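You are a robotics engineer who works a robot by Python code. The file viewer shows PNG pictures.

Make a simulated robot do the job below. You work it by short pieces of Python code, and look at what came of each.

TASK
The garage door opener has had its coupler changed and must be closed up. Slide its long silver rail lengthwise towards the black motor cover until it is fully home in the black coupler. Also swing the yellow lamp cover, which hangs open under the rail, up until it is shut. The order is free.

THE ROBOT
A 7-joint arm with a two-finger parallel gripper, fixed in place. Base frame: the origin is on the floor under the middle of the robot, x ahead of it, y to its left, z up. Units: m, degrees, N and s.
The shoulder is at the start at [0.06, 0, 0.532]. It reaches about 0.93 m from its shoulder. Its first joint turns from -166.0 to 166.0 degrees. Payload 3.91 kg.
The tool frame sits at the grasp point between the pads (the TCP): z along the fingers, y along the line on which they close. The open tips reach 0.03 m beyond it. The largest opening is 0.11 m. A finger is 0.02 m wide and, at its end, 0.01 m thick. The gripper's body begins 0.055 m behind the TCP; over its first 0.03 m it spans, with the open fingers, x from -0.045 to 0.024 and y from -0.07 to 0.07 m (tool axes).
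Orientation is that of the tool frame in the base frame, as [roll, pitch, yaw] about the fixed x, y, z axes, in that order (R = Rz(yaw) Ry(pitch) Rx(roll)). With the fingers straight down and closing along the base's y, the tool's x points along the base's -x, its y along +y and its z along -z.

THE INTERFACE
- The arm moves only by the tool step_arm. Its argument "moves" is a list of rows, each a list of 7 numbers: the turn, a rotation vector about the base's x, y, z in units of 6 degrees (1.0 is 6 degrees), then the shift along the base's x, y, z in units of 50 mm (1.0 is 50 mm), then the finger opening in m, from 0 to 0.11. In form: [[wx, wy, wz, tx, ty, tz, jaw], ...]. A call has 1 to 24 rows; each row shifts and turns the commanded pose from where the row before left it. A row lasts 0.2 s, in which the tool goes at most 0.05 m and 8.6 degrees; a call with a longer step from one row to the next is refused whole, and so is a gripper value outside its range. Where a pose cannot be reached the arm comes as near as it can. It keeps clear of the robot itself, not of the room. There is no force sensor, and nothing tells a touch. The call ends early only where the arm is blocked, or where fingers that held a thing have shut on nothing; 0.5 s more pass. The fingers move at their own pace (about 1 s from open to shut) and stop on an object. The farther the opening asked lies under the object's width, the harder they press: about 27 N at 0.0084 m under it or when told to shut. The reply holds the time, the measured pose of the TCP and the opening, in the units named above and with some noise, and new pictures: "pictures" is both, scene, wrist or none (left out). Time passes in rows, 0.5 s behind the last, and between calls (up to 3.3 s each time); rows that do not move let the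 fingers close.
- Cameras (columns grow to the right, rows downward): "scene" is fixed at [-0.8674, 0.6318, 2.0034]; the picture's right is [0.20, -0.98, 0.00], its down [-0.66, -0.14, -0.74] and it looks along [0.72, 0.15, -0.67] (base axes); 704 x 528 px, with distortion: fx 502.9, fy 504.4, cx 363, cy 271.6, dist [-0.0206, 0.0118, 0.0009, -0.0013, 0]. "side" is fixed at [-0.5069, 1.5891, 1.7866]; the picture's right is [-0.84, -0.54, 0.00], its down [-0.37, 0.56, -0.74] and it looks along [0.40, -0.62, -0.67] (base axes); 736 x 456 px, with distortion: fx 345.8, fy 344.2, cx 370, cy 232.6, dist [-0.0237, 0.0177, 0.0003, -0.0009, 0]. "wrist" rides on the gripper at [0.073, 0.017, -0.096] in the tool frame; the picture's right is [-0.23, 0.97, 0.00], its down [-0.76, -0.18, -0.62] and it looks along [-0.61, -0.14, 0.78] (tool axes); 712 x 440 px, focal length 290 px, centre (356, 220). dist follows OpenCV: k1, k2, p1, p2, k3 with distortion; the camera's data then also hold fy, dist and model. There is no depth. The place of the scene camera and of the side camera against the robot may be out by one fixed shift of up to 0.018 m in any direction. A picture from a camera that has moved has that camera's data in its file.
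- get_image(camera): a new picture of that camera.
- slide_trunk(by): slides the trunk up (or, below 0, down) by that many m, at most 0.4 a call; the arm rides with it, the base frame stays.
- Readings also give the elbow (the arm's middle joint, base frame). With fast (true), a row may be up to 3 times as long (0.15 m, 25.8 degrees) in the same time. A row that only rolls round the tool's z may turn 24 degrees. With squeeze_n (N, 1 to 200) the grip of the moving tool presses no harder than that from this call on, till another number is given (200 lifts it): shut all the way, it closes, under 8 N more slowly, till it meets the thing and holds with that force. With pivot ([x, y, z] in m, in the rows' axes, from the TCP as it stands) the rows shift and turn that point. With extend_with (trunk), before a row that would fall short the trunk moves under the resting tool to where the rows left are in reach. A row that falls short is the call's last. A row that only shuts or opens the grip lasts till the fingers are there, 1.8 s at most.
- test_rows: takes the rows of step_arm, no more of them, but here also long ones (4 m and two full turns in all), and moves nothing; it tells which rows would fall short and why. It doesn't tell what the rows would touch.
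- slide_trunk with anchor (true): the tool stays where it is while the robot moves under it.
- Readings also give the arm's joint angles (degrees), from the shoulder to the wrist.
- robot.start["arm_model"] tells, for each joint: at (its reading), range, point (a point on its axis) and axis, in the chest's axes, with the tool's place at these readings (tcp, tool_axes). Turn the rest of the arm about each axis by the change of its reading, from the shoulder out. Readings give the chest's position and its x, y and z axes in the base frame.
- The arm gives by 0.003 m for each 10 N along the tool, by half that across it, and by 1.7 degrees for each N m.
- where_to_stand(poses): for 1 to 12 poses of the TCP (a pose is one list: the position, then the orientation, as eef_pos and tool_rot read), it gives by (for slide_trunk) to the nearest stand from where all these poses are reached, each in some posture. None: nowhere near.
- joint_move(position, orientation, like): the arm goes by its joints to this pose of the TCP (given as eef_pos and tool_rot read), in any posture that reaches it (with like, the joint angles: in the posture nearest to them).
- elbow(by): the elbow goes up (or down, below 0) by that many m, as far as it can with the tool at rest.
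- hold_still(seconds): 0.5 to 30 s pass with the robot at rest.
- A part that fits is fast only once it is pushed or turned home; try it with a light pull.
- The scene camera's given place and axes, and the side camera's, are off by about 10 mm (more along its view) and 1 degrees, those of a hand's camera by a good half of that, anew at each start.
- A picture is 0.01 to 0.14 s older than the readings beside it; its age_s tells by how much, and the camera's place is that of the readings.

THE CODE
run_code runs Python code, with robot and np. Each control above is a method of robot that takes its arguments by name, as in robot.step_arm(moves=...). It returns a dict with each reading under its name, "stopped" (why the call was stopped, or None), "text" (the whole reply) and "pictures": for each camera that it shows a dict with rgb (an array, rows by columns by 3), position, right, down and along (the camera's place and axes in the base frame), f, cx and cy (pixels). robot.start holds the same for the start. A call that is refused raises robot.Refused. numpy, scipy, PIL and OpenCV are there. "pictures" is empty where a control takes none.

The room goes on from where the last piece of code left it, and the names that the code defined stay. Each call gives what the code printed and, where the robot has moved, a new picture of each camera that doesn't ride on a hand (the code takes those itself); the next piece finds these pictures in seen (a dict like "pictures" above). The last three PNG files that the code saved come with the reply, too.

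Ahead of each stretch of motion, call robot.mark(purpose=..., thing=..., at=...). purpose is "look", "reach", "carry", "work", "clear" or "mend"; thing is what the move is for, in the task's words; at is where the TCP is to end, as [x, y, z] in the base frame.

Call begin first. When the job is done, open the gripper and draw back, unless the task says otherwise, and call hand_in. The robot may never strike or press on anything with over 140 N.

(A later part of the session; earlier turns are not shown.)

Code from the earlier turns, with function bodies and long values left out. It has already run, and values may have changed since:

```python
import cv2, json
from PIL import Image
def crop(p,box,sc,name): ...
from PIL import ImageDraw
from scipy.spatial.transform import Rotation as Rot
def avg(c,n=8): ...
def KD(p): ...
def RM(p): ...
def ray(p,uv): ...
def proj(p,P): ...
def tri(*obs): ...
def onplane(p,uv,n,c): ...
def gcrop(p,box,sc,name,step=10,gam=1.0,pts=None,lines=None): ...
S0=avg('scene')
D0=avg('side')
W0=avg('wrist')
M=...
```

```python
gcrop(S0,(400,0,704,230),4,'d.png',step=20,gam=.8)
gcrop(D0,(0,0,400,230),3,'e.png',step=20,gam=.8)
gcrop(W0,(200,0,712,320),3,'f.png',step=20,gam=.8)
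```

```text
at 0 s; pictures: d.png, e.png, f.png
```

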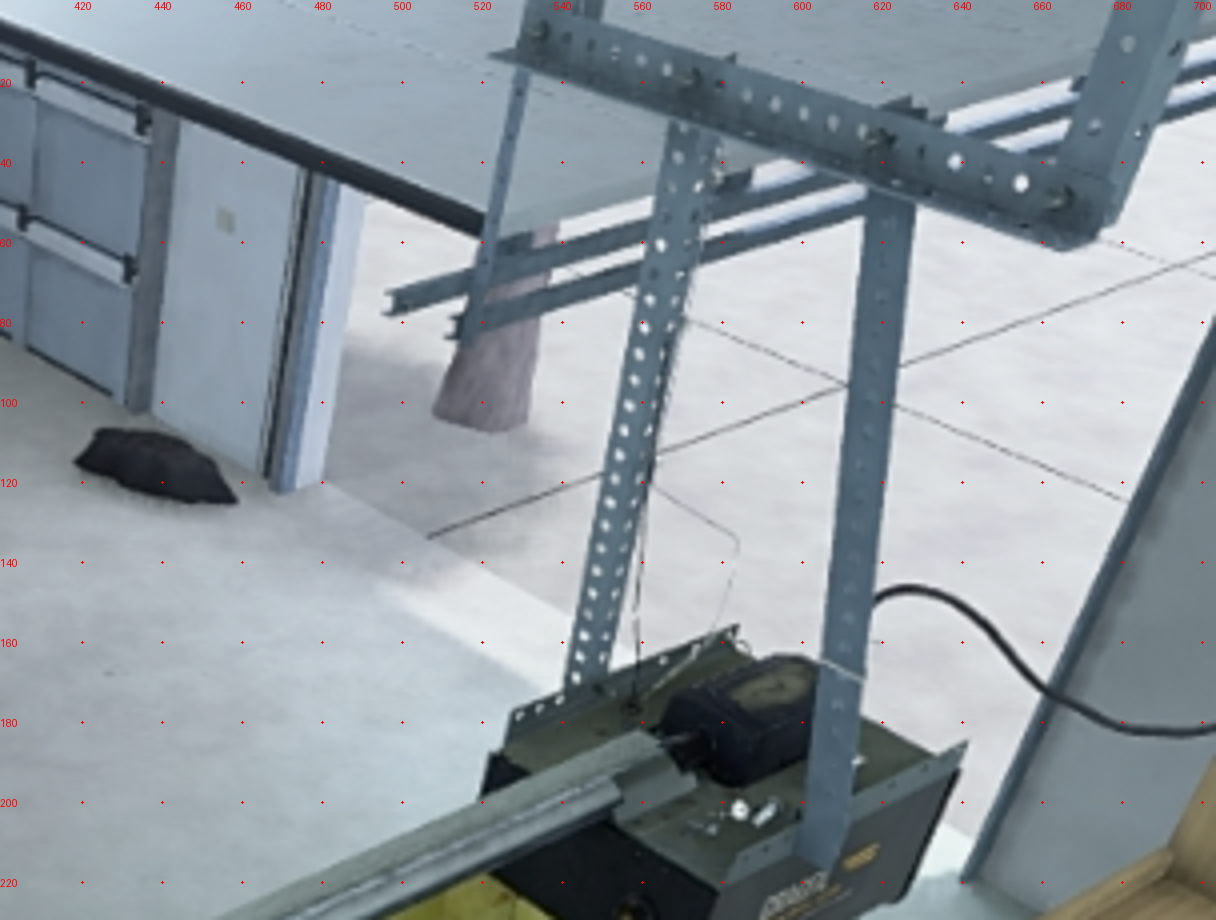

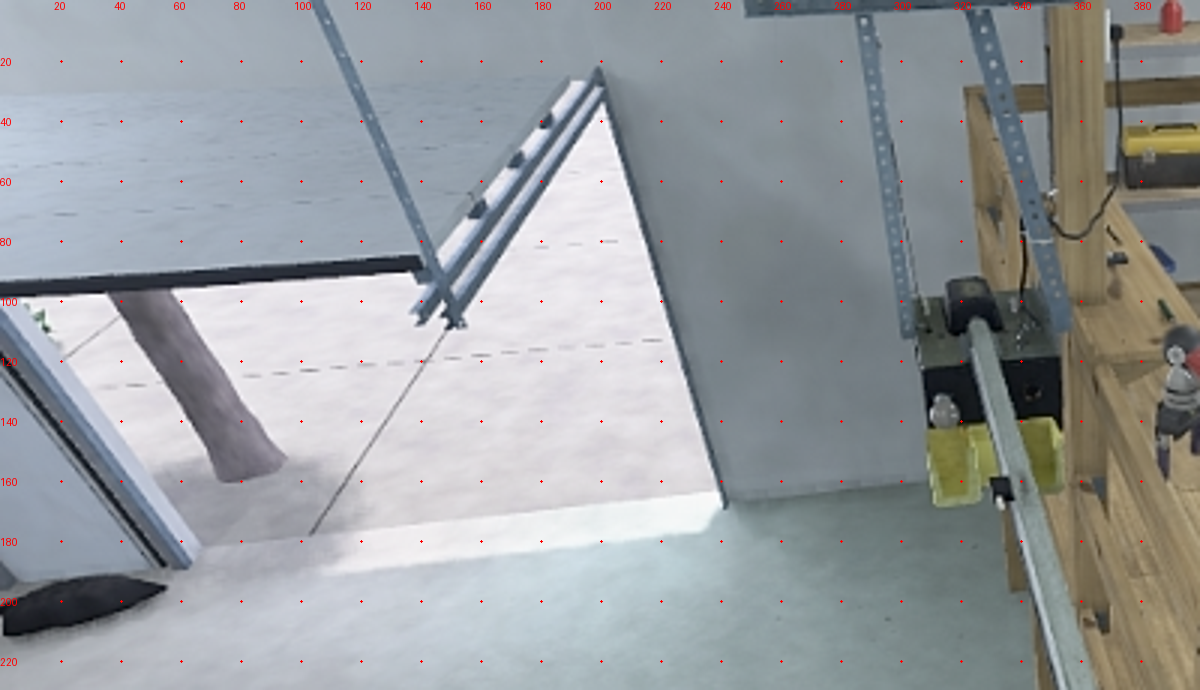

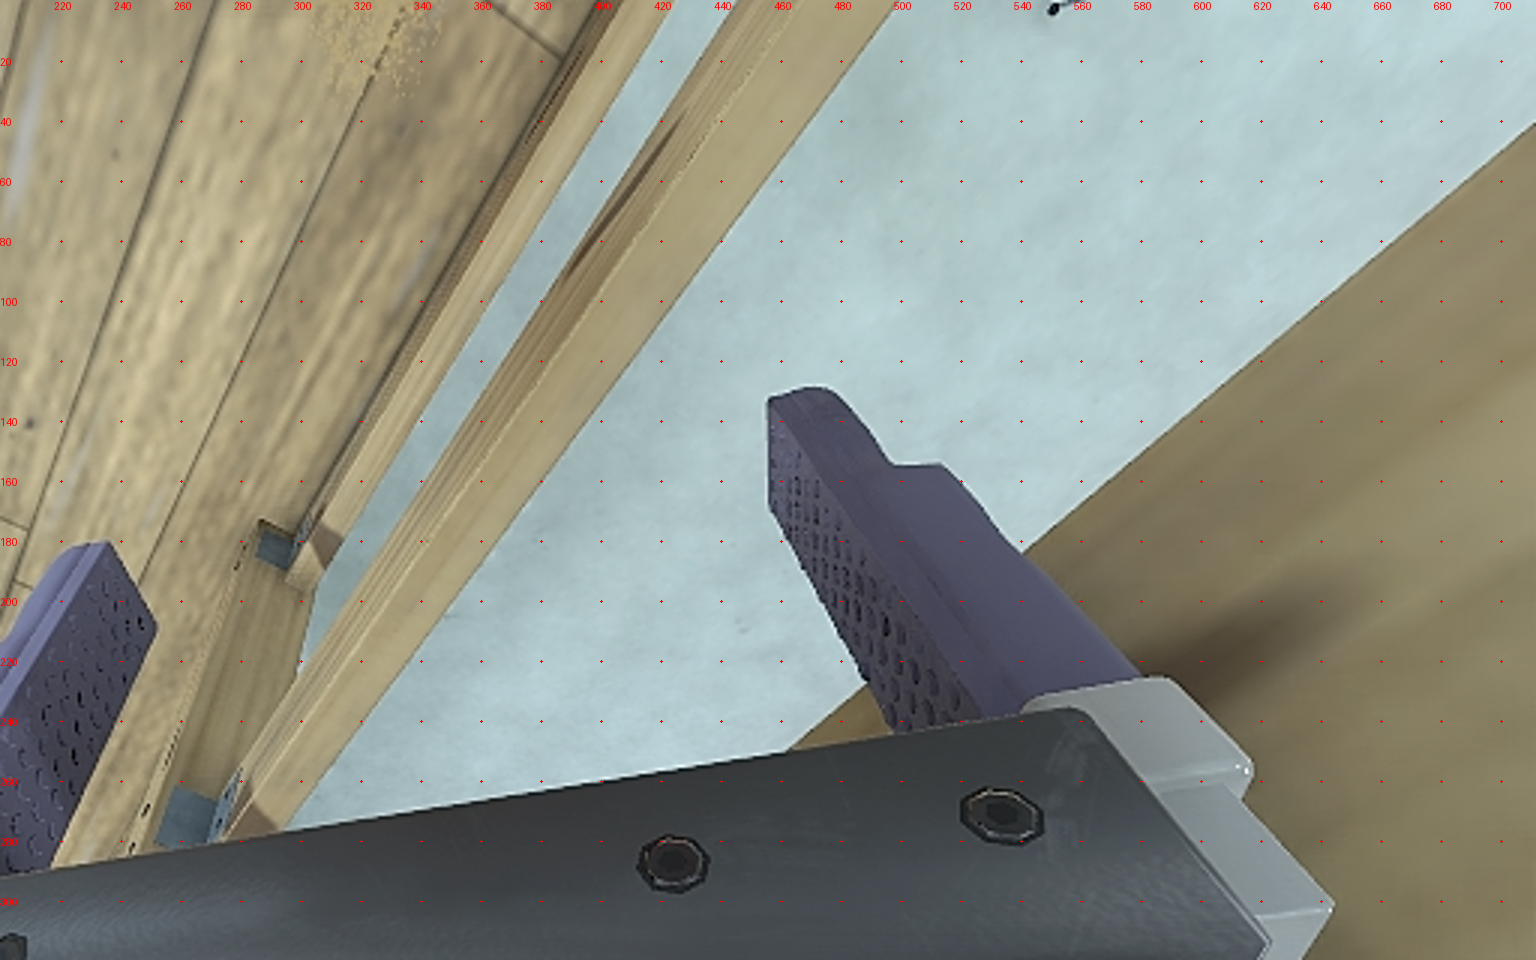

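```python
from scipy.optimize import least_squares
M.update({'knot':((461,356.5),(403.5,202.6)),'post1':((438.5,365.3),(404.5,213.5)),'post2':((461,388.5),(424.3,210.5)),
'elbowcap':((651.5,386.5),(448.6,154)),'fl1':((506.5,133.7),(103,177.5)),'fl2':((640.5,219.5),(241,169)),'pillow':((459,124.5),(55,195.5)),
'shelfdot':((675.6,248.3),(374,113.3)),'fl3':((470,122.3),(61,189))})
M.pop('cover near top tip',None)
names=list(M)
def adj(p,x):
    q=dict(p);R=Rot.from_rotvec(x[:3]).as_matrix()
    for k in['right','down','along']: q[k]=R@p[k]
    q['position']=p['position']+x[3:6]; return q
X0=np.array([tri((S0,M[k][0]),(D0,M[k][1]))[0] for k in names])
def res(x):
    S=adj(S0,x[:6]);D=adj(D0,x[6:12]);sh=x[12:15];X=x[15:].reshape(-1,3);P=dict(zip(names,X))
    r=[x[:3]/.012,(x[3:6]-sh)/.009,x[6:9]/.012,(x[9:12]-sh)/.009,sh/.008]
    r.append((proj(S,X)-np.array([M[k][0] for k in names])).ravel()/.7)
    r.append((proj(D,X)-np.array([M[k][1] for k in names])).ravel()/.7)
    r.append((P['tipL']-[.3316,.1244,.803])/.003);r.append((P['tipR']-[.3316,.0044,.803])/.003)
    r.append(np.cross(P['wristcap']-[.3312,.064,1.0363],[-.1527,.9883,0])/.002)
    r.append(np.cross(P['elbowcap']-[.0115,.0124,.904],[-.1383,.9892,-.0482])/.003)
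    r.append([(P['fl1'][2]-P['fl2'][2])/.01,(P['fl1'][2]-P['fl3'][2])/.01,(P['box near top'][2]-P['box far top'][2])/.002])
    return np.concatenate(r)
sol=least_squares(res,np.r_[np.zeros(15),X0.ravel()],loss='soft_l1')
x=sol.x;print(np.degrees(x[:3]),x[3:6],np.degrees(x[6:9]),x[9:15],sol.cost)
xS,xD=x[:6],x[6:12];S=adj(S0,xS);D=adj(D0,xD)
for k,(a,b) in M.items(): print(k,*tri((S,a),(D,b)))
# direction of the rail from its lower edge / of the railing
for p,uvs in [(S,[(0,458),(553,202)]),(S,[(467,352),(630,257)]),(D,[(432.5,455),(328.5,107)]),(W0,[(497,2),(296,276)]),(W0,[(711,41),(463,249)])]:
    n=np.cross(ray(p,uvs[0])[1],ray(p,uvs[1])[1]);d=np.cross(n,[0,0,1]);print(np.degrees(np.arctan(d[1]/d[0])))
```

```text
[-0.11732303  0.28418006 -0.1613906 ] [ 0.00147508  0.00114099 -0.02125542] [ 0.13475292 -0.25511826 -0.06592589] [-0.00702361  0.00666383 -0.00036914 -0.00150636  0.00229274 -0.00404707] 7.834397159572268
tipL [0.3242 0.1271 0.8062] [0.0013, 0.0013]
tipR [3.314e-01 7.000e-04 7.975e-01] [0.002, 0.002]
box near top [0.4791 0.2295 1.0474] [0.0015, 0.0015]
box far top [0.6408 0.3953 1.0471] [0.0006, 0.0006]
socket [0.5034 0.2779 0.9982] [0.0013, 0.0013]
cover hinge near [0.4862 0.253  0.9445] [0.0009, 0.0009]
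cover near bottom tip [0.4303 0.3114 0.8438] [0.0001, 0.0001]
cover far bottom tip [0.5811 0.468  0.845 ] [0.0003, 0.0003]
cover far lobe inner bottom [0.5301 0.414  0.8442] [0.0017, 0.0017]
rail end top far [0.6186 0.2917 1.1016] [0.0005, 0.0005]
rail end top near [0.5978 0.273  1.1014] [0.0014, 0.0014]
switch [0.2817 0.6686 1.0898] [0.0002, 0.0002]
wristcap [0.3279 0.1008 1.0372] [0.0007, 0.0007]
knot [0.0053 0.5435 0.9041] [0.0003, 0.0003]
post1 [-0.0309  0.5997  0.8984] [0.0001, 0.0001]
post2 [-0.0898  0.5363  0.8964] [0.0007, 0.0007]
elbowcap [0.0092 0.0583 0.9035] [0.001, 0.001]
fl1 [ 5.7032 -0.0176 -1.2639] [0.0049, 0.0049]
fl2 [ 4.1364 -1.4885 -1.3492] [0.0006, 0.0006]
pillow [ 5.8078  0.6357 -1.2576] [0.0032, 0.0032]
shelfdot [ 0.5759 -0.1223  0.9263] [0.0006, 0.0006]
fl3 [ 6.0358  0.4853 -1.3149] [0.0001, 0.0001]
-45.08225579296728
-45.15671983433021
-45.32078041554685
-44.74095164339859
-45.36473491539417
at 0 s; pictures: none, as the robot has not moved
```

```python
A=np.array([1,-1,0])/2**.5;B=np.array([1,1,0])/2**.5;Z=np.array([0,0,1.]);RB=np.array([A,B,Z]).T
def W(q): return np.array(q,float)@RB.T
def Q(w): return np.array(w,float)@RB
np.set_printoptions(precision=4,suppress=True)
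for k,(a,b) in M.items(): print(k,Q(tri((S,a),(D,b))[0]))
print('railing top far edge',Q(onplane(S,(560,297.5),Z,.9)),'near edge',Q(onplane(S,(476,360),Z,.9)),'post',Q(onplane(S,(485.5,373),Z,.9)),Q(onplane(S,(463,351),Z,.9)))
for bb in [.34,.35,.36,.37]:
    print(bb,Q(onplane(S,(560,323.5),B,bb)),Q(onplane(W0,(711,41),B,bb)),Q(onplane(W0,(711,41),B,bb+.04)))
print('cover near wall')
for uv in [(562,246),(545,255.5),(539,277),(553.5,267.5),(569,253),(565,257),(579,222.5)]: print(uv,Q(onplane(S,uv,B,.521)),Q(onplane(S,uv,B,.502)))
print('rail')
for uv in [(559,181.5),(565.5,186),(552.5,193.5)]: print(Q(onplane(S,uv,Z,1.101)))
for uv in [(573.5,195.5),(554,206),(584,196.5)]: print(Q(onplane(S,uv,Z,1.05)))
for uv in [(565,185),(575,182.5)]: print(Q(onplane(S,uv,B,.625)))
gcrop(S0,(530,160,610,220),16,'a.png',gam=.55)
gcrop(S0,(480,205,580,285),13,'b.png',gam=.8)
```

```text
tipL [0.1394 0.3191 0.8062]
tipR [0.2338 0.2348 0.7975]
box near top [0.1765 0.5011 1.0474]
box far top [0.1736 0.7326 1.0471]
socket [0.1595 0.5525 0.9982]
cover hinge near [0.1649 0.5227 0.9445]
cover near bottom tip [0.0841 0.5245 0.8438]
cover far bottom tip [0.08   0.7418 0.845 ]
cover far lobe inner bottom [0.0821 0.6676 0.8442]
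rail end top far [0.2312 0.6437 1.1016]
rail end top near [0.2297 0.6157 1.1014]
switch [-0.2736  0.672   1.0898]
wristcap [0.1606 0.3031 1.0372]
knot [-0.3806  0.3881  0.9041]
post1 [-0.4459  0.4022  0.8984]
post2 [-0.4427  0.3157  0.8964]
elbowcap [-0.0347  0.0477  0.9035]
fl1 [ 4.0452  4.0203 -1.2639]
fl2 [ 3.9774  1.8723 -1.3492]
pillow [ 3.6572  4.5562 -1.2576]
shelfdot [0.4937 0.3207 0.9263]
fl3 [ 3.9248  4.6111 -1.3149]
railing top far edge [0.0211 0.3928 0.9   ] near edge [-0.352   0.3594  0.9   ] post [-0.3601  0.3144  0.9   ] [-0.3608  0.4014  0.9   ]
0.34 [-0.0254  0.34    0.8612] [0.0789 0.34   0.8201] [0.06  0.38  0.778]
0.35 [-0.0049  0.35    0.839 ] [0.0742 0.35   0.8095] [0.0552 0.39   0.7675]
0.36 [0.0156 0.36   0.8168] [0.0694 0.36   0.799 ] [0.0505 0.4    0.7569]
0.37 [0.0361 0.37   0.7946] [0.0647 0.37   0.7885] [0.0458 0.41   0.7464]
cover near wall
(562, 246) [0.1618 0.521  0.9482] [0.1279 0.502  0.9769]
(545, 255.5) [0.0825 0.521  0.9453] [0.0508 0.502  0.9741]
(539, 277) [0.0879 0.521  0.8493] [0.0561 0.502  0.8807]
(553.5, 267.5) [0.1554 0.521  0.858 ] [0.1217 0.502  0.8892]
(569, 253) [0.2195 0.521  0.8916] [0.184  0.502  0.9218]
(565, 257) [0.2035 0.521  0.8815] [0.1685 0.502  0.912 ]
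(579, 222.5) [0.2132 0.521  1.0214] [0.1779 0.502  1.0481]
rail
[0.2313 0.6438 1.101 ]
[0.2281 0.6146 1.101 ]
[0.1597 0.6085 1.101 ]
[0.2797 0.6073 1.05  ]
[0.1787 0.6022 1.05  ]
[0.3042 0.5845 1.05  ]
[0.2406 0.625  1.0947]
[0.2935 0.625  1.0857]
at 0 s; pictures: a.png, b.png
```

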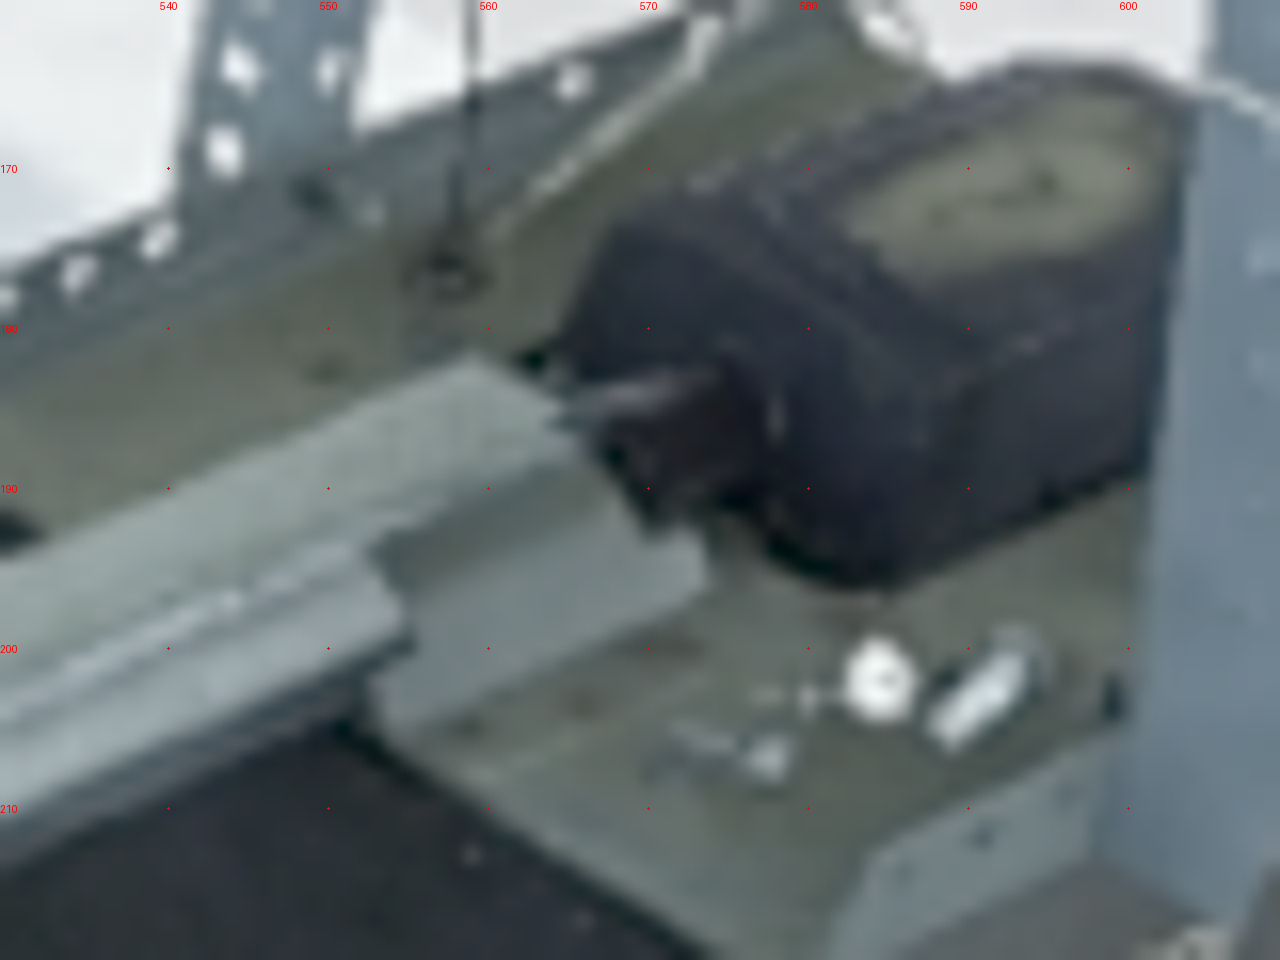

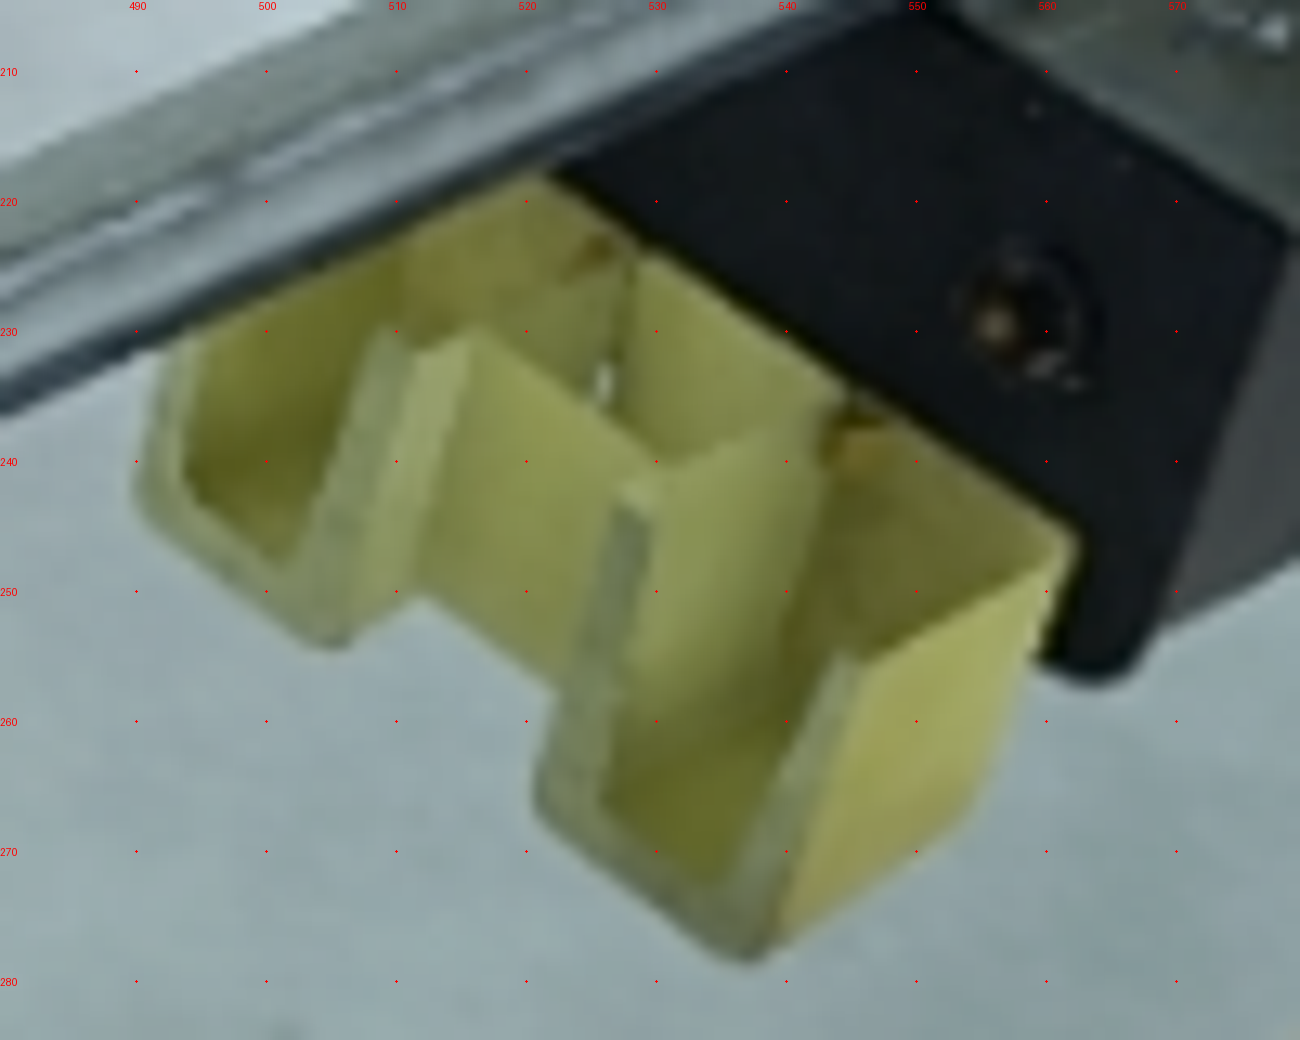

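```python
print('head',Q(tri((S,(637,346)),(D,(451,133)))[0]))
def boxl(lo,hi,T=lambda p:p):
    L=[]
    import itertools
    for i in range(3):
        for s in itertools.product([0,1],repeat=2):
            p=np.zeros(3);o=[j for j in range(3) if j!=i]
            for j,t in zip(o,s): p[j]=(lo,hi)[t][j]
            p1=p.copy();p2=p.copy();p1[i]=lo[i];p2[i]=hi[i];L.append(np.array([T(p1),T(p2)]))
    return L
def pose(r): return np.array(r['eef_pos']),Rot.from_euler('xyz',r['tool_rot'],degrees=True).as_matrix()
p0,R0=pose(robot.start);T=lambda q:p0+R0@q
L=boxl([-.045,-.06,-.11],[.024,.06,-.055],T)+boxl([-.01,.055,-.055],[.01,.067,.03],T)+boxl([-.01,-.067,-.055],[.01,-.055,.03],T)+boxl([.063,0,-.125],[.103,.04,-.085],T)
Lr=boxl([-.36,.355,.805],[.4,.393,.897],W)
gcrop(S,(580,250,670,335),11,'a.png',gam=.6,lines=L+Lr,step=0)
gcrop(D,(360,105,420,170),14,'b.png',gam=.6,lines=L+Lr,step=0)
gcrop(W0,(0,0,712,440),2,'c.png',step=0,lines=boxl([-.045,-.06,-.085],[.024,.06,-.055],T)+L[12:36])
def Rr(z,x):
    z=W(z);z/=np.linalg.norm(z);x=W(x);x=x-z*(x@z);x/=np.linalg.norm(x);return np.array([x,np.cross(z,x),z]).T
def eul(R): return Rot.from_matrix(R).as_euler('xyz',degrees=True)
Rrail=Rr([0,1,0],[-1,0,0])
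print(robot.where_to_stand(poses=[list(W([a,.63,1.08]))+list(eul(Rrail)) for a in(-.05,.02)])['text'])
```

```text
head [-0.1243  0.099   1.0695]
by: 0.1
at 0 s; pictures: scene, side, a.png, b.png, c.png
```

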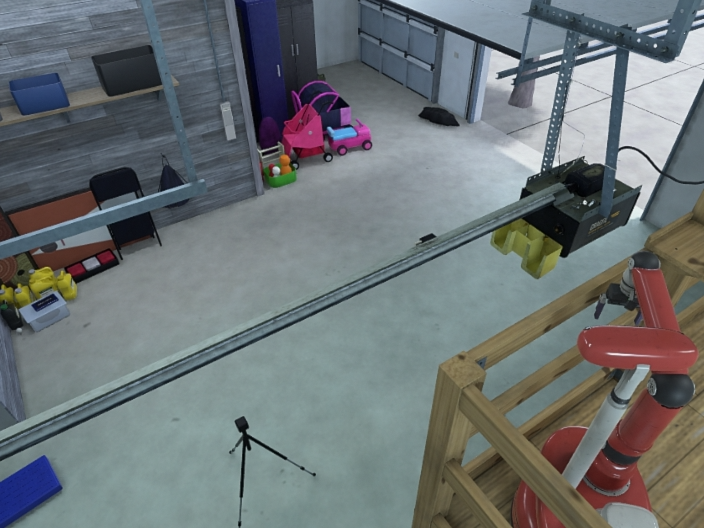

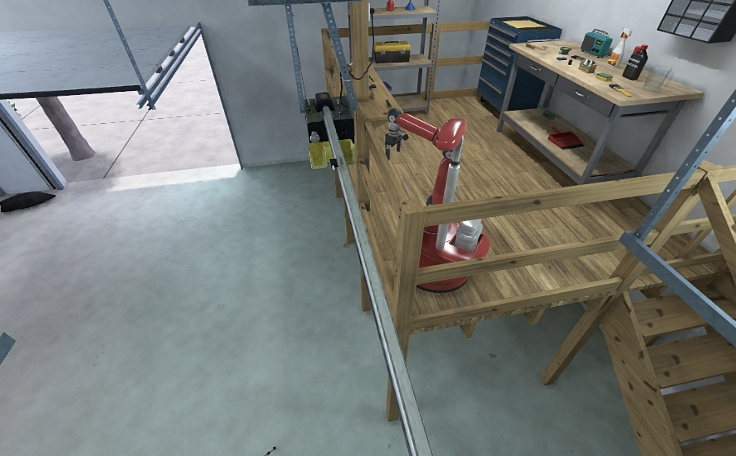

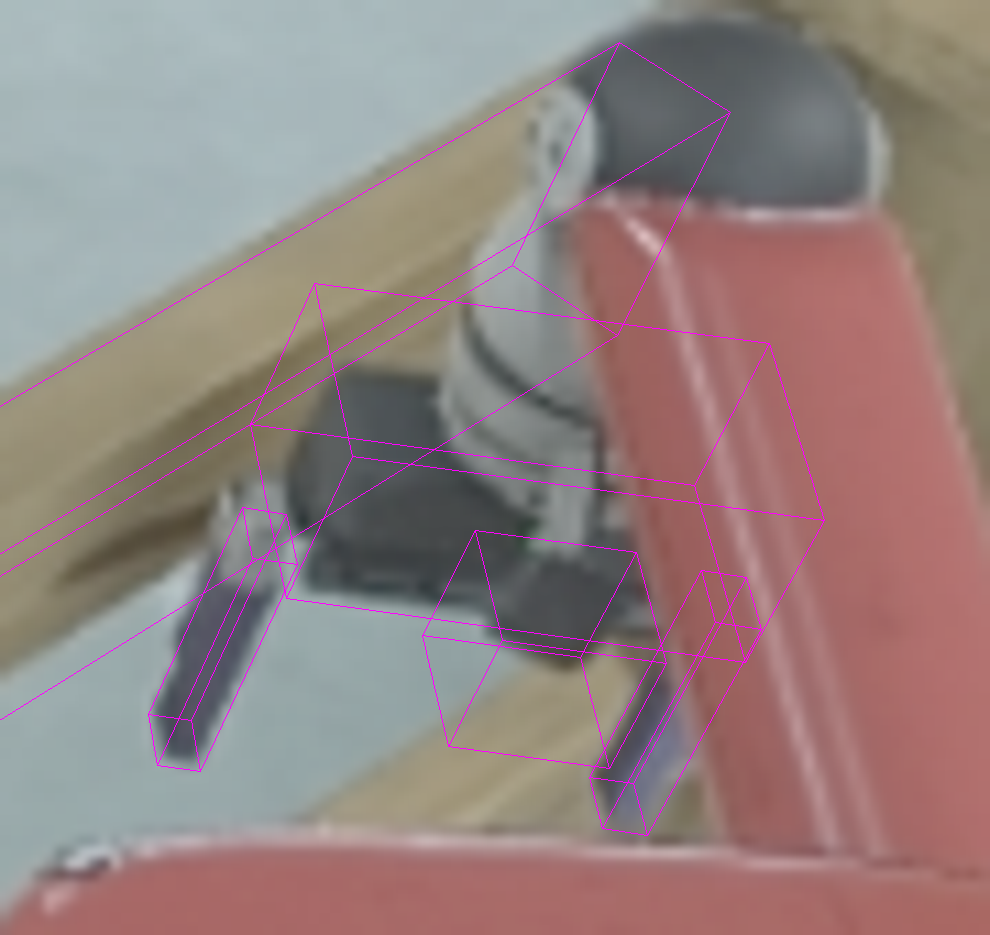

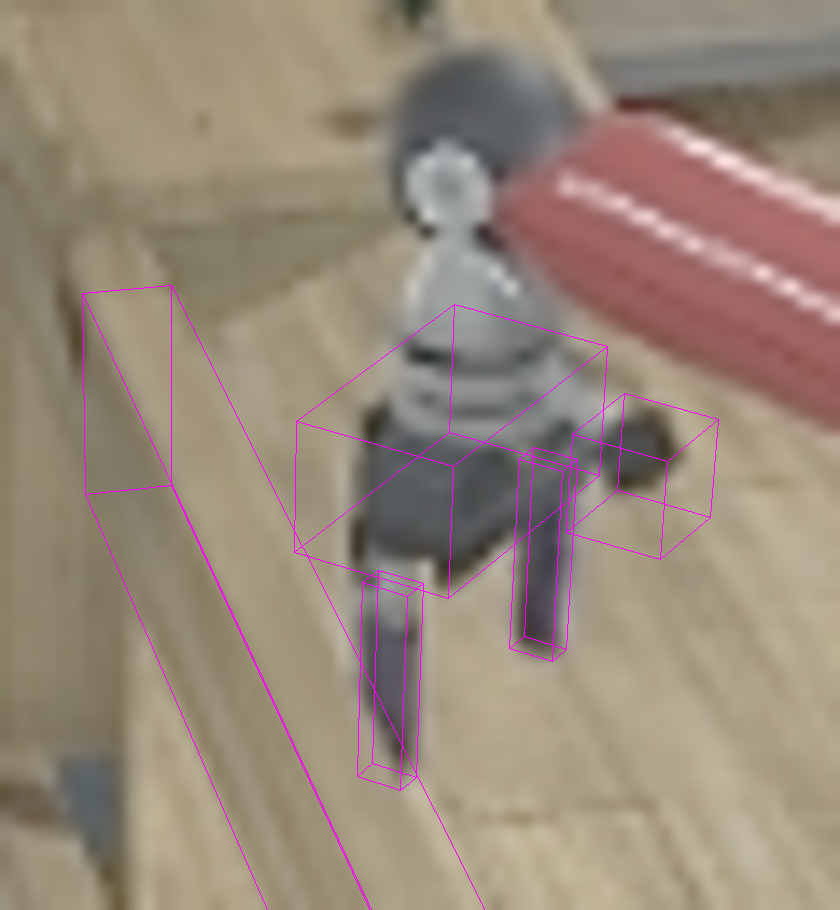

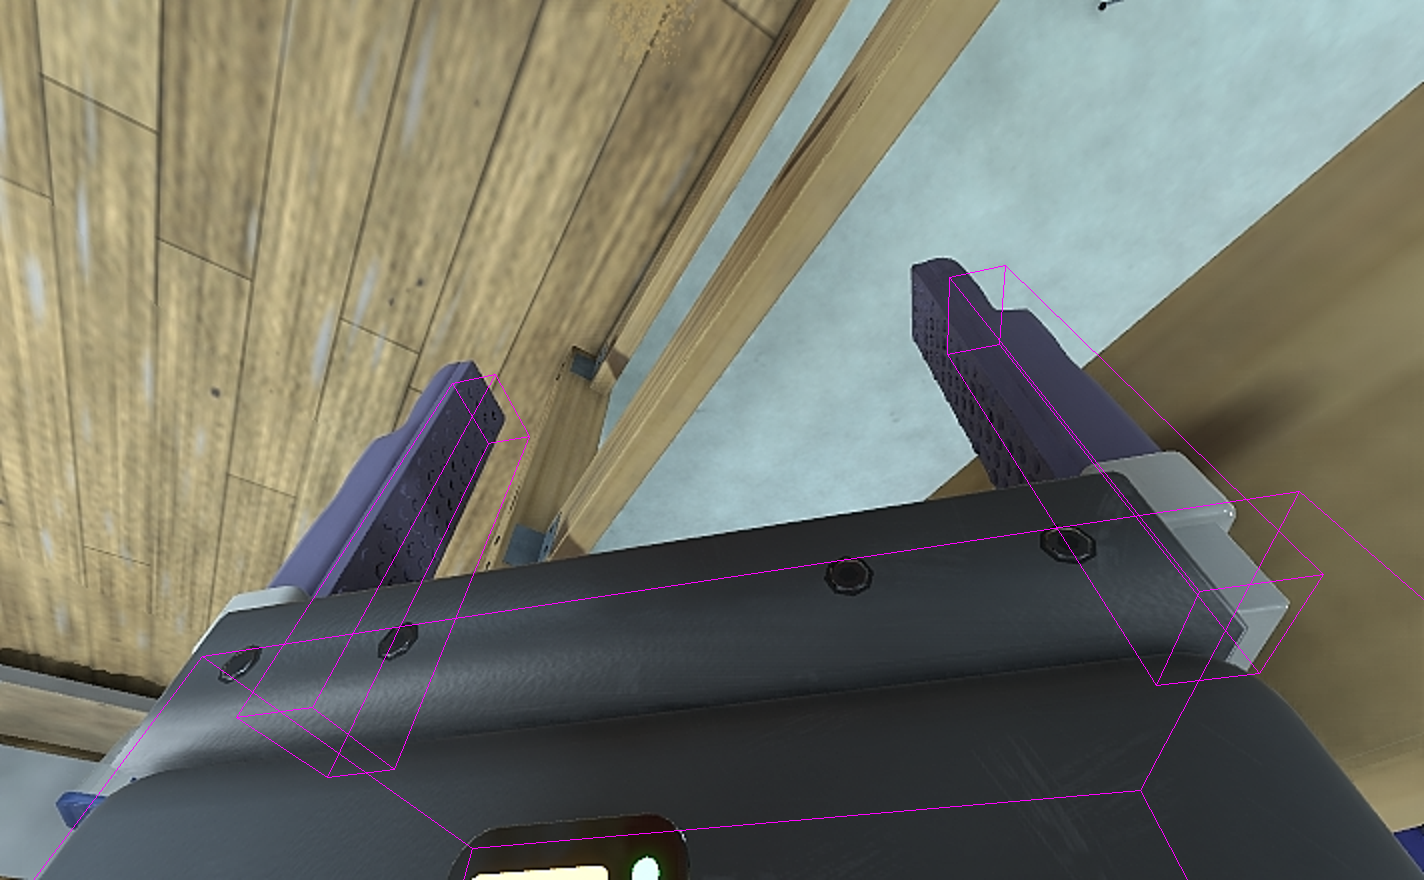

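```python
def boxpts(lo,hi,h=.008):
    g=[np.linspace(l,u,max(2,int(np.ceil((u-l)/h))+1)) for l,u in zip(lo,hi)]
    P=np.array(np.meshgrid(*g)).reshape(3,-1).T
    m=(np.isclose(P,lo)|np.isclose(P,hi)).any(1);return P[m]
def sdbox(P,lo,hi):
    lo=np.array(lo);hi=np.array(hi);q=np.abs(P-(lo+hi)/2)-(hi-lo)/2
    return np.linalg.norm(np.maximum(q,0),axis=-1)+np.minimum(q.max(-1),0)
F1=np.r_[boxpts([-.01,0,.008],[.01,.01,.03],.004),boxpts([-.01,0,-.055],[.01,.015,.008],.005)]
def fing(w): 
    a=F1+[0,w/2,0];return np.r_[a,a*[1,-1,1]]
BODY=boxpts([-.045,-.057,-.1],[.024,.057,-.052],.012)
SPH=np.array([[0,0,-.11,.035],[0,0,-.13,.035],[0,0,-.15,.035],[0,0,-.175,.035],[0,0,-.205,.043],[.08,.019,-.106,.021],[.055,.013,-.118,.015]])
HP=np.r_[BODY,SPH[:,:3]];HR=np.r_[np.zeros(len(BODY)),SPH[:,3]]
G=dict(ha=.165,hz=.945,L=.083,Dp=.099,b0=.521)
RAILING=([-.45,.353,.805],[.4,.394,.899]);BOX=([.17,.5,.912],[.48,.735,1.065]);RAIL=([-2,.605,1.055],[.28,.65,1.102])
def cov2room(l,d,phi):
    c,s=np.cos(np.radians(phi)),np.sin(np.radians(phi));return np.array([G['ha']-l*c-d*s,G['hz']+l*s-d*c])
def sdcover(P,phi):
    c,s=np.cos(np.radians(phi)),np.sin(np.radians(phi));da=P[...,0]-G['ha'];dz=P[...,2]-G['hz']
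    return sdbox(np.stack([-da*c+dz*s,P[...,1],-da*s-dz*c],-1),[0,G['b0'],0],[G['L'],.742,G['Dp']])
def Rq(th,psi,rho):  # room-frame rotation: pitch down th, yaw toward +a psi, roll rho (0: tool x toward -a; + : camera goes down)
    t,p=np.radians([th,psi]);z=np.array([np.sin(p),np.cos(p)*np.cos(t),-np.cos(p)*np.sin(t)])
    x=np.array([-1.,0,0]);x-=z*(x@z);x/=np.linalg.norm(x);R=np.array([x,np.cross(z,x),z]).T
    return R@Rot.from_euler('z',-rho,degrees=True).as_matrix()
out=[]
for w in [0,.11]:
  FP=fing(w)
  for th in range(35,75,5):
    for psi in range(0,55,10):
      for rho in range(-120,121,15):
        R=Rq(th,psi,rho)
        tips=[R@np.array([0,s*(w/2+.005)*(w>0),.03]) for s in(1,-1)];tip=max(tips,key=lambda t:t[0])
        z=R[:,2]; ov=.022
        tp=np.array([.098+ov*z[0]/z[1],G['b0']+ov,.79]);p=tp-tip
        P=FP@R.T+p
        m=(P[:,1]>G['b0'])&(P[:,0]>.082)
        p[2]+=.846-P[m,2].max();P=FP@R.T+p
        H=HP@R.T+p
        c1=min((sdbox(H,*RAILING)-HR).min(),sdbox(P,*RAILING).min());c2=(sdcover(H,0)-HR).min();c3=(sdbox(H,*BOX)-HR).min()
        out.append((min(c1,c2*1.5,c3),w,th,psi,rho,c1,c2,c3,*p,*(p-.205*z)))
out.sort(reverse=True)
np.set_printoptions(precision=3,suppress=True,linewidth=170)
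for w in[0,.11]:
  for th in range(35,75,5): print(np.array([o for o in out if o[1]==w and o[2]==th][:3]))
```

```text
[[ -0.013   0.     35.     30.     90.     -0.013   0.014   0.05    0.099   0.522   0.834  -0.004   0.376   0.935]
 [ -0.013   0.     35.     30.    -90.     -0.013   0.022   0.057   0.099   0.522   0.834  -0.004   0.376   0.935]
 [ -0.013   0.     35.      0.    -90.     -0.013   0.026   0.031   0.098   0.518   0.837   0.098   0.35    0.954]]
[[ -0.002   0.     40.     30.    -90.     -0.002   0.012   0.052   0.1     0.523   0.831  -0.003   0.387   0.946]
 [ -0.003   0.     40.     10.    -90.     -0.003   0.016   0.034   0.098   0.52    0.834   0.062   0.366   0.963]
 [ -0.003   0.     40.      0.    -90.     -0.003   0.015   0.028   0.098   0.52    0.834   0.098   0.363   0.966]]
[[   0.009    0.      45.       0.     -90.       0.01     0.006    0.022    0.098    0.522    0.834    0.098    0.377    0.979]
 [   0.008    0.      45.      10.     -90.       0.008    0.005    0.032    0.098    0.522    0.831    0.063    0.379    0.974]
 [   0.007    0.      45.      30.    -105.       0.007    0.006    0.054    0.101    0.525    0.827   -0.002    0.399    0.952]]
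[[   0.009    0.      50.      20.    -120.       0.013    0.006    0.032    0.1      0.525    0.819    0.03     0.401    0.967]
 [   0.008    0.      50.      30.     -75.       0.015    0.005    0.053    0.103    0.526    0.819    0.       0.412    0.955]
 [   0.008    0.      50.      30.    -120.       0.016    0.005    0.051    0.103    0.526    0.821    0.       0.412    0.957]]
[[ -0.002   0.     55.     30.    -75.      0.026  -0.001   0.052   0.105   0.528   0.815   0.003   0.426   0.96 ]
 [ -0.002   0.     55.     40.    -90.      0.022  -0.001   0.053   0.111   0.53    0.816  -0.021   0.44    0.945]
 [ -0.003   0.     55.     20.    -75.      0.026  -0.002   0.045   0.102   0.527   0.815   0.032   0.416   0.973]]
[[ -0.012   0.     60.     40.    -90.      0.031  -0.008   0.051   0.116   0.532   0.808  -0.016   0.453   0.944]
 [ -0.012   0.     60.     30.    -75.      0.032  -0.008   0.054   0.108   0.53    0.804   0.006   0.441   0.957]
 [ -0.012   0.     60.     20.    -75.      0.036  -0.008   0.045   0.104   0.529   0.807   0.034   0.433   0.974]]
[[ -0.017   0.     65.     40.    -90.      0.041  -0.011   0.051   0.122   0.533   0.798  -0.009   0.467   0.94 ]
 [ -0.017   0.     65.     50.    -90.      0.044  -0.011   0.049   0.137   0.535   0.799  -0.02    0.479   0.919]
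 [ -0.023   0.     65.     30.    -90.      0.045  -0.016   0.048   0.113   0.532   0.799   0.011   0.457   0.96 ]]
[[ -0.027   0.     70.     40.    -90.      0.054  -0.018   0.046   0.133   0.535   0.794   0.001   0.481   0.941]
 [ -0.033   0.     70.     50.    -90.      0.057  -0.022   0.039   0.152   0.536   0.799  -0.005   0.491   0.922]
 [ -0.033   0.     70.     40.     60.      0.049  -0.022   0.032   0.133   0.535   0.797   0.001   0.481   0.944]]
[[   0.024    0.11    35.      50.    -120.       0.032    0.016    0.105    0.074    0.577    0.831   -0.083    0.469    0.906]
 [   0.024    0.11    35.      50.    -105.       0.028    0.016    0.11     0.07     0.572    0.816   -0.087    0.465    0.891]
 [   0.02     0.11    35.      50.      90.       0.02     0.017    0.108    0.068    0.565    0.803   -0.089    0.457    0.879]]
[[   0.022    0.11    40.      50.     -90.       0.025    0.015    0.113    0.071    0.563    0.798   -0.086    0.462    0.882]
 [   0.022    0.11    40.      40.    -120.       0.022    0.015    0.1      0.063    0.57     0.831   -0.069    0.45     0.932]
 [   0.022    0.11    40.      50.      90.       0.025    0.015    0.107    0.071    0.563    0.798   -0.086    0.462    0.882]]
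[[   0.021    0.11    45.      20.    -105.       0.024    0.014    0.09     0.045    0.548    0.828   -0.026    0.412    0.964]
 [   0.02     0.11    45.      50.     105.       0.02     0.014    0.116    0.075    0.55     0.779   -0.082    0.457    0.873]
 [   0.02     0.11    45.      50.     -75.       0.02     0.014    0.118    0.075    0.55     0.779   -0.082    0.457    0.873]]
[[  0.017   0.11   50.     10.    -90.      0.019   0.011   0.088   0.04    0.531   0.819   0.004   0.401   0.974]
 [  0.016   0.11   50.      0.    -90.      0.021   0.01    0.076   0.038   0.524   0.831   0.038   0.392   0.988]
 [  0.015   0.11   50.     40.     90.      0.017   0.01    0.103   0.061   0.553   0.792  -0.07    0.452   0.913]]
[[  0.017   0.11   55.     50.    -60.      0.018   0.012   0.117   0.087   0.53    0.76   -0.07    0.455   0.868]
 [  0.011   0.11   55.     40.    -75.      0.011   0.01    0.115   0.067   0.538   0.773  -0.065   0.448   0.902]
 [  0.011   0.11   55.     40.    105.      0.011   0.01    0.115   0.067   0.538   0.773  -0.065   0.448   0.902]]
[[  0.015   0.11   60.     50.    -60.      0.024   0.01    0.112   0.094   0.527   0.757  -0.063   0.461   0.871]
 [  0.011   0.11   60.     50.    -75.      0.039   0.007   0.115   0.09    0.542   0.758  -0.067   0.476   0.872]
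 [  0.01    0.11   60.     50.    -45.      0.01    0.011   0.099   0.1     0.513   0.758  -0.057   0.447   0.872]]
[[  0.011   0.11   65.     40.    -60.      0.017   0.008   0.108   0.083   0.52    0.757  -0.049   0.454   0.899]
 [  0.01    0.11   65.     20.    -60.      0.01    0.007   0.102   0.058   0.511   0.763  -0.012   0.43    0.938]
 [  0.009   0.11   65.     50.    -45.      0.017   0.006   0.09    0.11    0.51    0.759  -0.047   0.454   0.878]]
[[  0.006   0.11   70.     30.    -45.      0.012   0.004   0.085   0.083   0.502   0.761  -0.019   0.441   0.928]
 [  0.005   0.11   70.     40.    -45.      0.014   0.003   0.085   0.1     0.505   0.759  -0.032   0.451   0.906]
 [  0.005   0.11   70.     50.    -30.      0.009   0.003   0.069   0.132   0.495   0.762  -0.025   0.45    0.886]]
at 0 s; pictures: none, as the robot has not moved
```

```python
np.set_printoptions(precision=4,suppress=True,linewidth=170)
robot.mark(purpose='reach',thing='long silver rail',at=[float(v) for v in W([.02,.625,1.08])])
r=robot.slide_trunk(by=0.1);print(r['text'])
def rows_from(path,start):
    # path: list of (p base, R base, jaw)
    p,R=start;rows=[]
    for q,Rn,j in path:
        rows.append([float(v) for v in np.r_[np.degrees(Rot.from_matrix(Rn@R.T).as_rotvec())/6,(q-p)/.05,j]]);p,R=q,Rn
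    return rows
def slerp(R1,R2,s): return Rot.from_rotvec(s*Rot.from_matrix(R2@R1.T).as_rotvec()).as_matrix()@R1
def bez(P,s):
    P=np.array(P,float)
    while len(P)>1: P=P[:-1]*(1-s)+P[1:]*s
    return P[0]
def clear(p,R,w,phi=0):
    q=Q(p);Rm=RB.T@R;H=np.r_[HP,fing(w)]@Rm.T+q;rr=np.r_[HR,np.zeros(len(H)-len(HR))]
    return np.array([(sdbox(H,*b)-rr).min() for b in(RAILING,BOX,RAIL)]+[(sdcover(H,phi)-rr).min()])
cur=pose(r)
path=[(W(bez([Q(cur[0]),[.15,.32,1.03],[.03,.42,1.08],[.02,.54,1.08]],s)),slerp(cur[1],Rrail,s),.11) for s in np.linspace(0,1,17)[1:]]
for p,R,j in path: print(Q(p),Q(p-.205*R[:,2]),clear(p,R,j))
rows=rows_from(path,cur);t=robot.test_rows(moves=rows);print(t)
W1=avg('wrist');S1=avg('scene');D1=avg('side');r1=r
```

```text
t: 1.8
eef_pos: [0.3312, 0.0648, 0.9301]
tool_rot: [-179.8, 0.1, -179.9]
opening: 0.11
joint angles: [4.0, -13.0, 12.4, 87.0, 2.9, 105.7, 8.8]
elbow: [0.0132, 0.0136, 1.0036]
trunk travel left (down, up): [-0.187, 0.003]
chest position: [0.0002, 0.0006, 0.6319]
chest axes: [[1.0, 0.0, -0.0003], [0.0, 1.0, -0.0014], [0.0003, 0.0014, 1.0]]
[0.1803 0.2882 0.9482] [0.1871 0.2693 1.1523] [0.0268 0.1445 0.2529 0.1743]
[0.1705 0.2977 0.9652] [0.1841 0.2597 1.1662] [0.0476 0.1406 0.2469 0.1631]
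[0.1594 0.3086 0.981 ] [0.1788 0.2515 1.177 ] [0.0676 0.1363 0.2412 0.1519]
[0.1473 0.3206 0.9957] [0.1715 0.2448 1.1846] [0.0751 0.1272 0.2277 0.144 ]
[0.1343 0.3339 1.0091] [0.1625 0.2399 1.1892] [0.072  0.1199 0.2095 0.1396]
[0.1209 0.3482 1.0214] [0.1518 0.2369 1.1908] [0.0701 0.1146 0.192  0.1386]
[0.1072 0.3636 1.0326] [0.1399 0.2359 1.1896] [0.0707 0.1119 0.1759 0.1406]
[0.0935 0.38   1.0425] [0.1268 0.2371 1.1857] [0.0756 0.1117 0.1607 0.143 ]
[0.0802 0.3973 1.0513] [0.113  0.2406 1.1793] [0.0823 0.1136 0.1454 0.1364]
[0.0676 0.4155 1.0589] [0.0987 0.2465 1.1705] [0.0892 0.1176 0.1299 0.118 ]
[0.0558 0.4346 1.0654] [0.0842 0.2548 1.1596] [0.1011 0.1135 0.1146 0.0996]
[0.0451 0.4544 1.0706] [0.0698 0.2656 1.1468] [0.1111 0.114  0.1003 0.0841]
[0.036  0.4749 1.0747] [0.0558 0.2791 1.1322] [0.1207 0.1111 0.0872 0.0754]
[0.0285 0.496  1.0777] [0.0427 0.2951 1.116 ] [0.1246 0.1068 0.0731 0.0759]
[0.0231 0.5177 1.0794] [0.0306 0.3138 1.0985] [0.1312 0.1047 0.0598 0.0794]
[0.02 0.54 1.08] [0.02  0.335 1.08 ] [0.1323 0.1057 0.0461 0.0832]
{'stopped': None, 'text': 'every row is in reach', 'every row is in reach': '', 'pictures': {}}
at 2 s; pictures: scene, side
```

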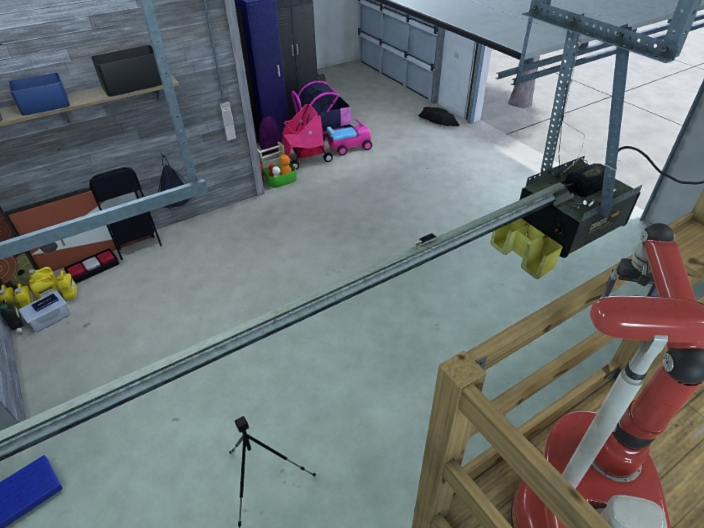

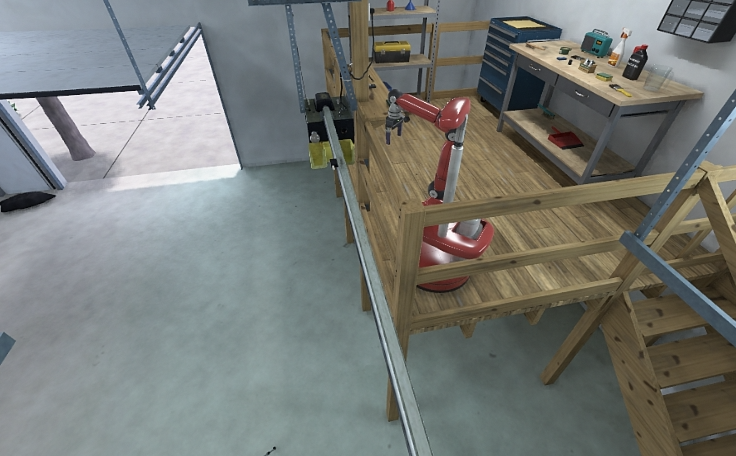

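```python
r=robot.step_arm(moves=rows[:11]);print(r['text']);r2=r
W2=avg('wrist');S2=avg('scene');D2=avg('side')
def model_lines(): return boxl(*RAILING,W)+boxl([.175,.501,.915],[.45,.733,1.047],W)+boxl([.082,.521,.846],[.165,.742,.945],W)+boxl([-.1,.61,1.06],[.23,.645,1.1],W)
gcrop(W2,(0,0,712,440),2,'a.png',step=20,gam=.8)
print(Q(r['eef_pos']),Q(r['elbow']))
```

```text
t: 4.4
eef_pos: [0.3456, 0.2665, 1.0664]
tool_rot: [117.5, 7.7, 148.3]
opening: 0.11
joint angles: [3.6, -22.5, 19.5, 88.3, 45.3, 61.2, 42.4]
elbow: [-0.0487, 0.0211, 0.9927]
joints allow a turn about the tool's z of: [100.0, -280.0]
trunk travel left (down, up): [-0.187, 0.003]
chest position: [-0.0002, 0.0008, 0.6319]
chest axes: [[1.0, 0.0, 0.0003], [0.0, 1.0, -0.0017], [-0.0003, 0.0017, 1.0]]
[0.0559 0.4328 1.0664] [-0.0494 -0.0195  0.9927]
at 4 s; pictures: scene, side, a.png
```

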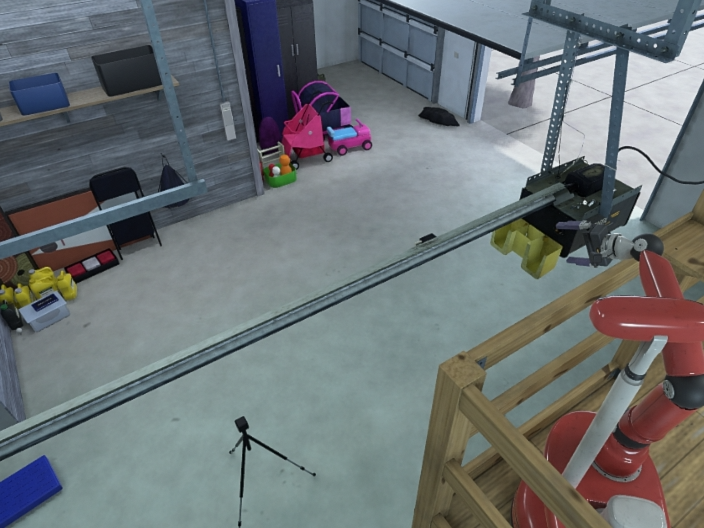

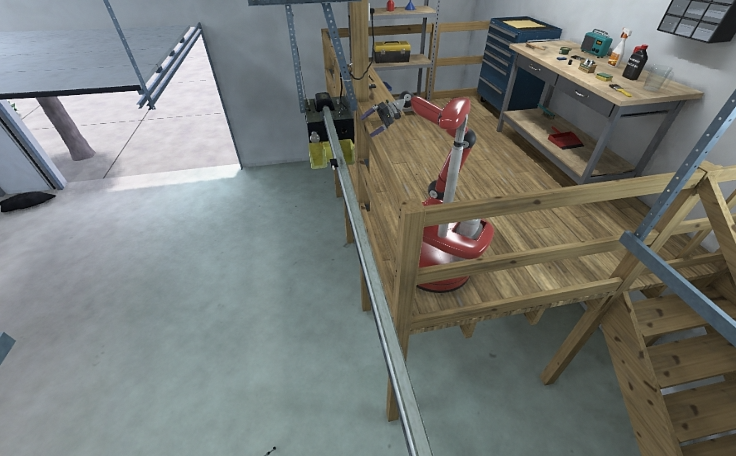

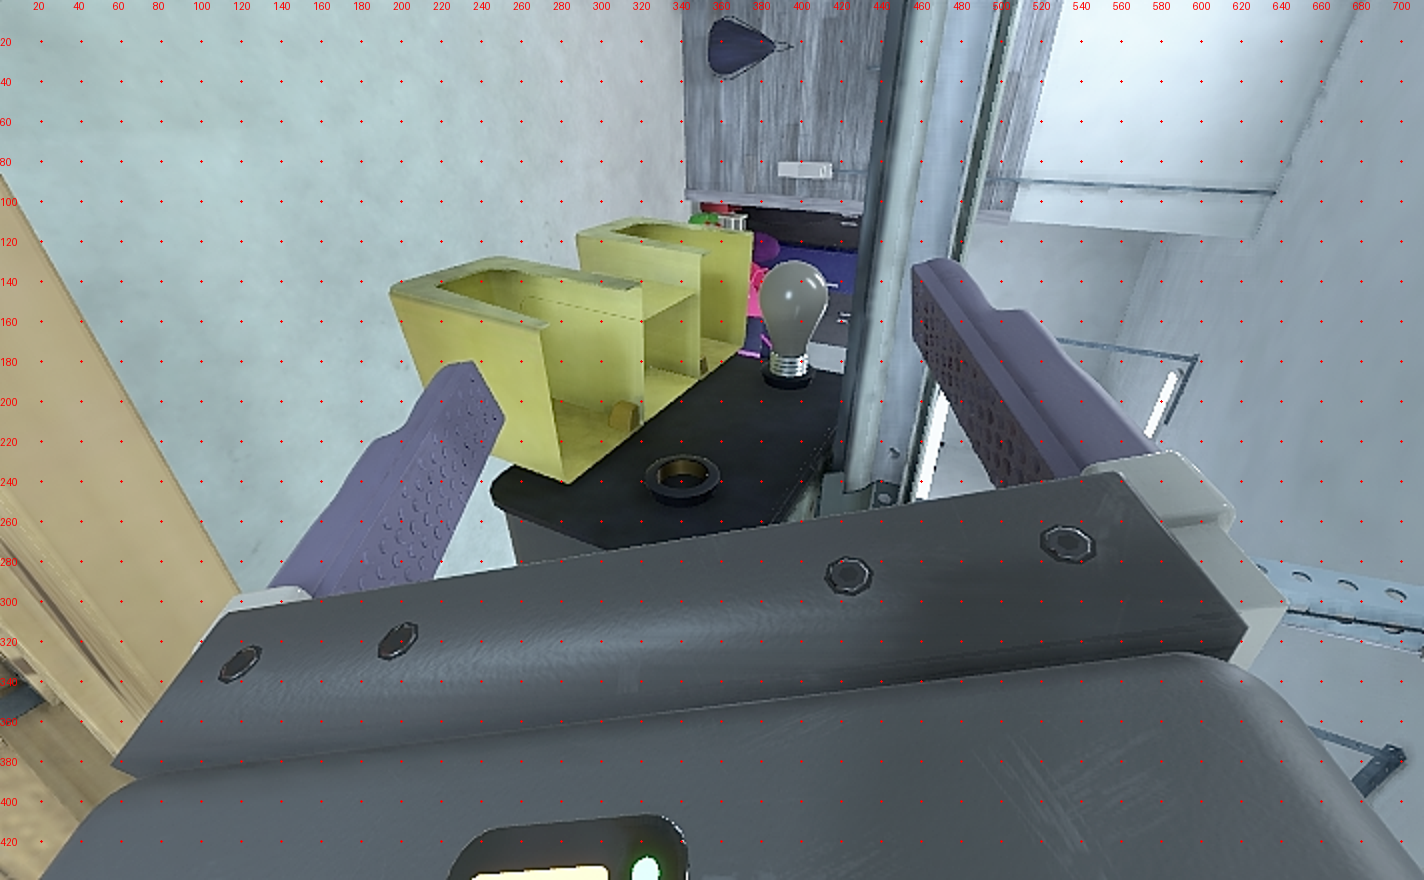

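```python
gcrop(W2,(180,90,400,280),6,'a.png',step=10,gam=.8)
gcrop(W2,(0,0,712,440),2,'b.png',step=0,gam=.8,lines=model_lines())
gcrop(W2,(340,0,540,280),4,'c.png',step=10,gam=.8)
```

```text
at 4 s; pictures: a.png, b.png, c.png
```

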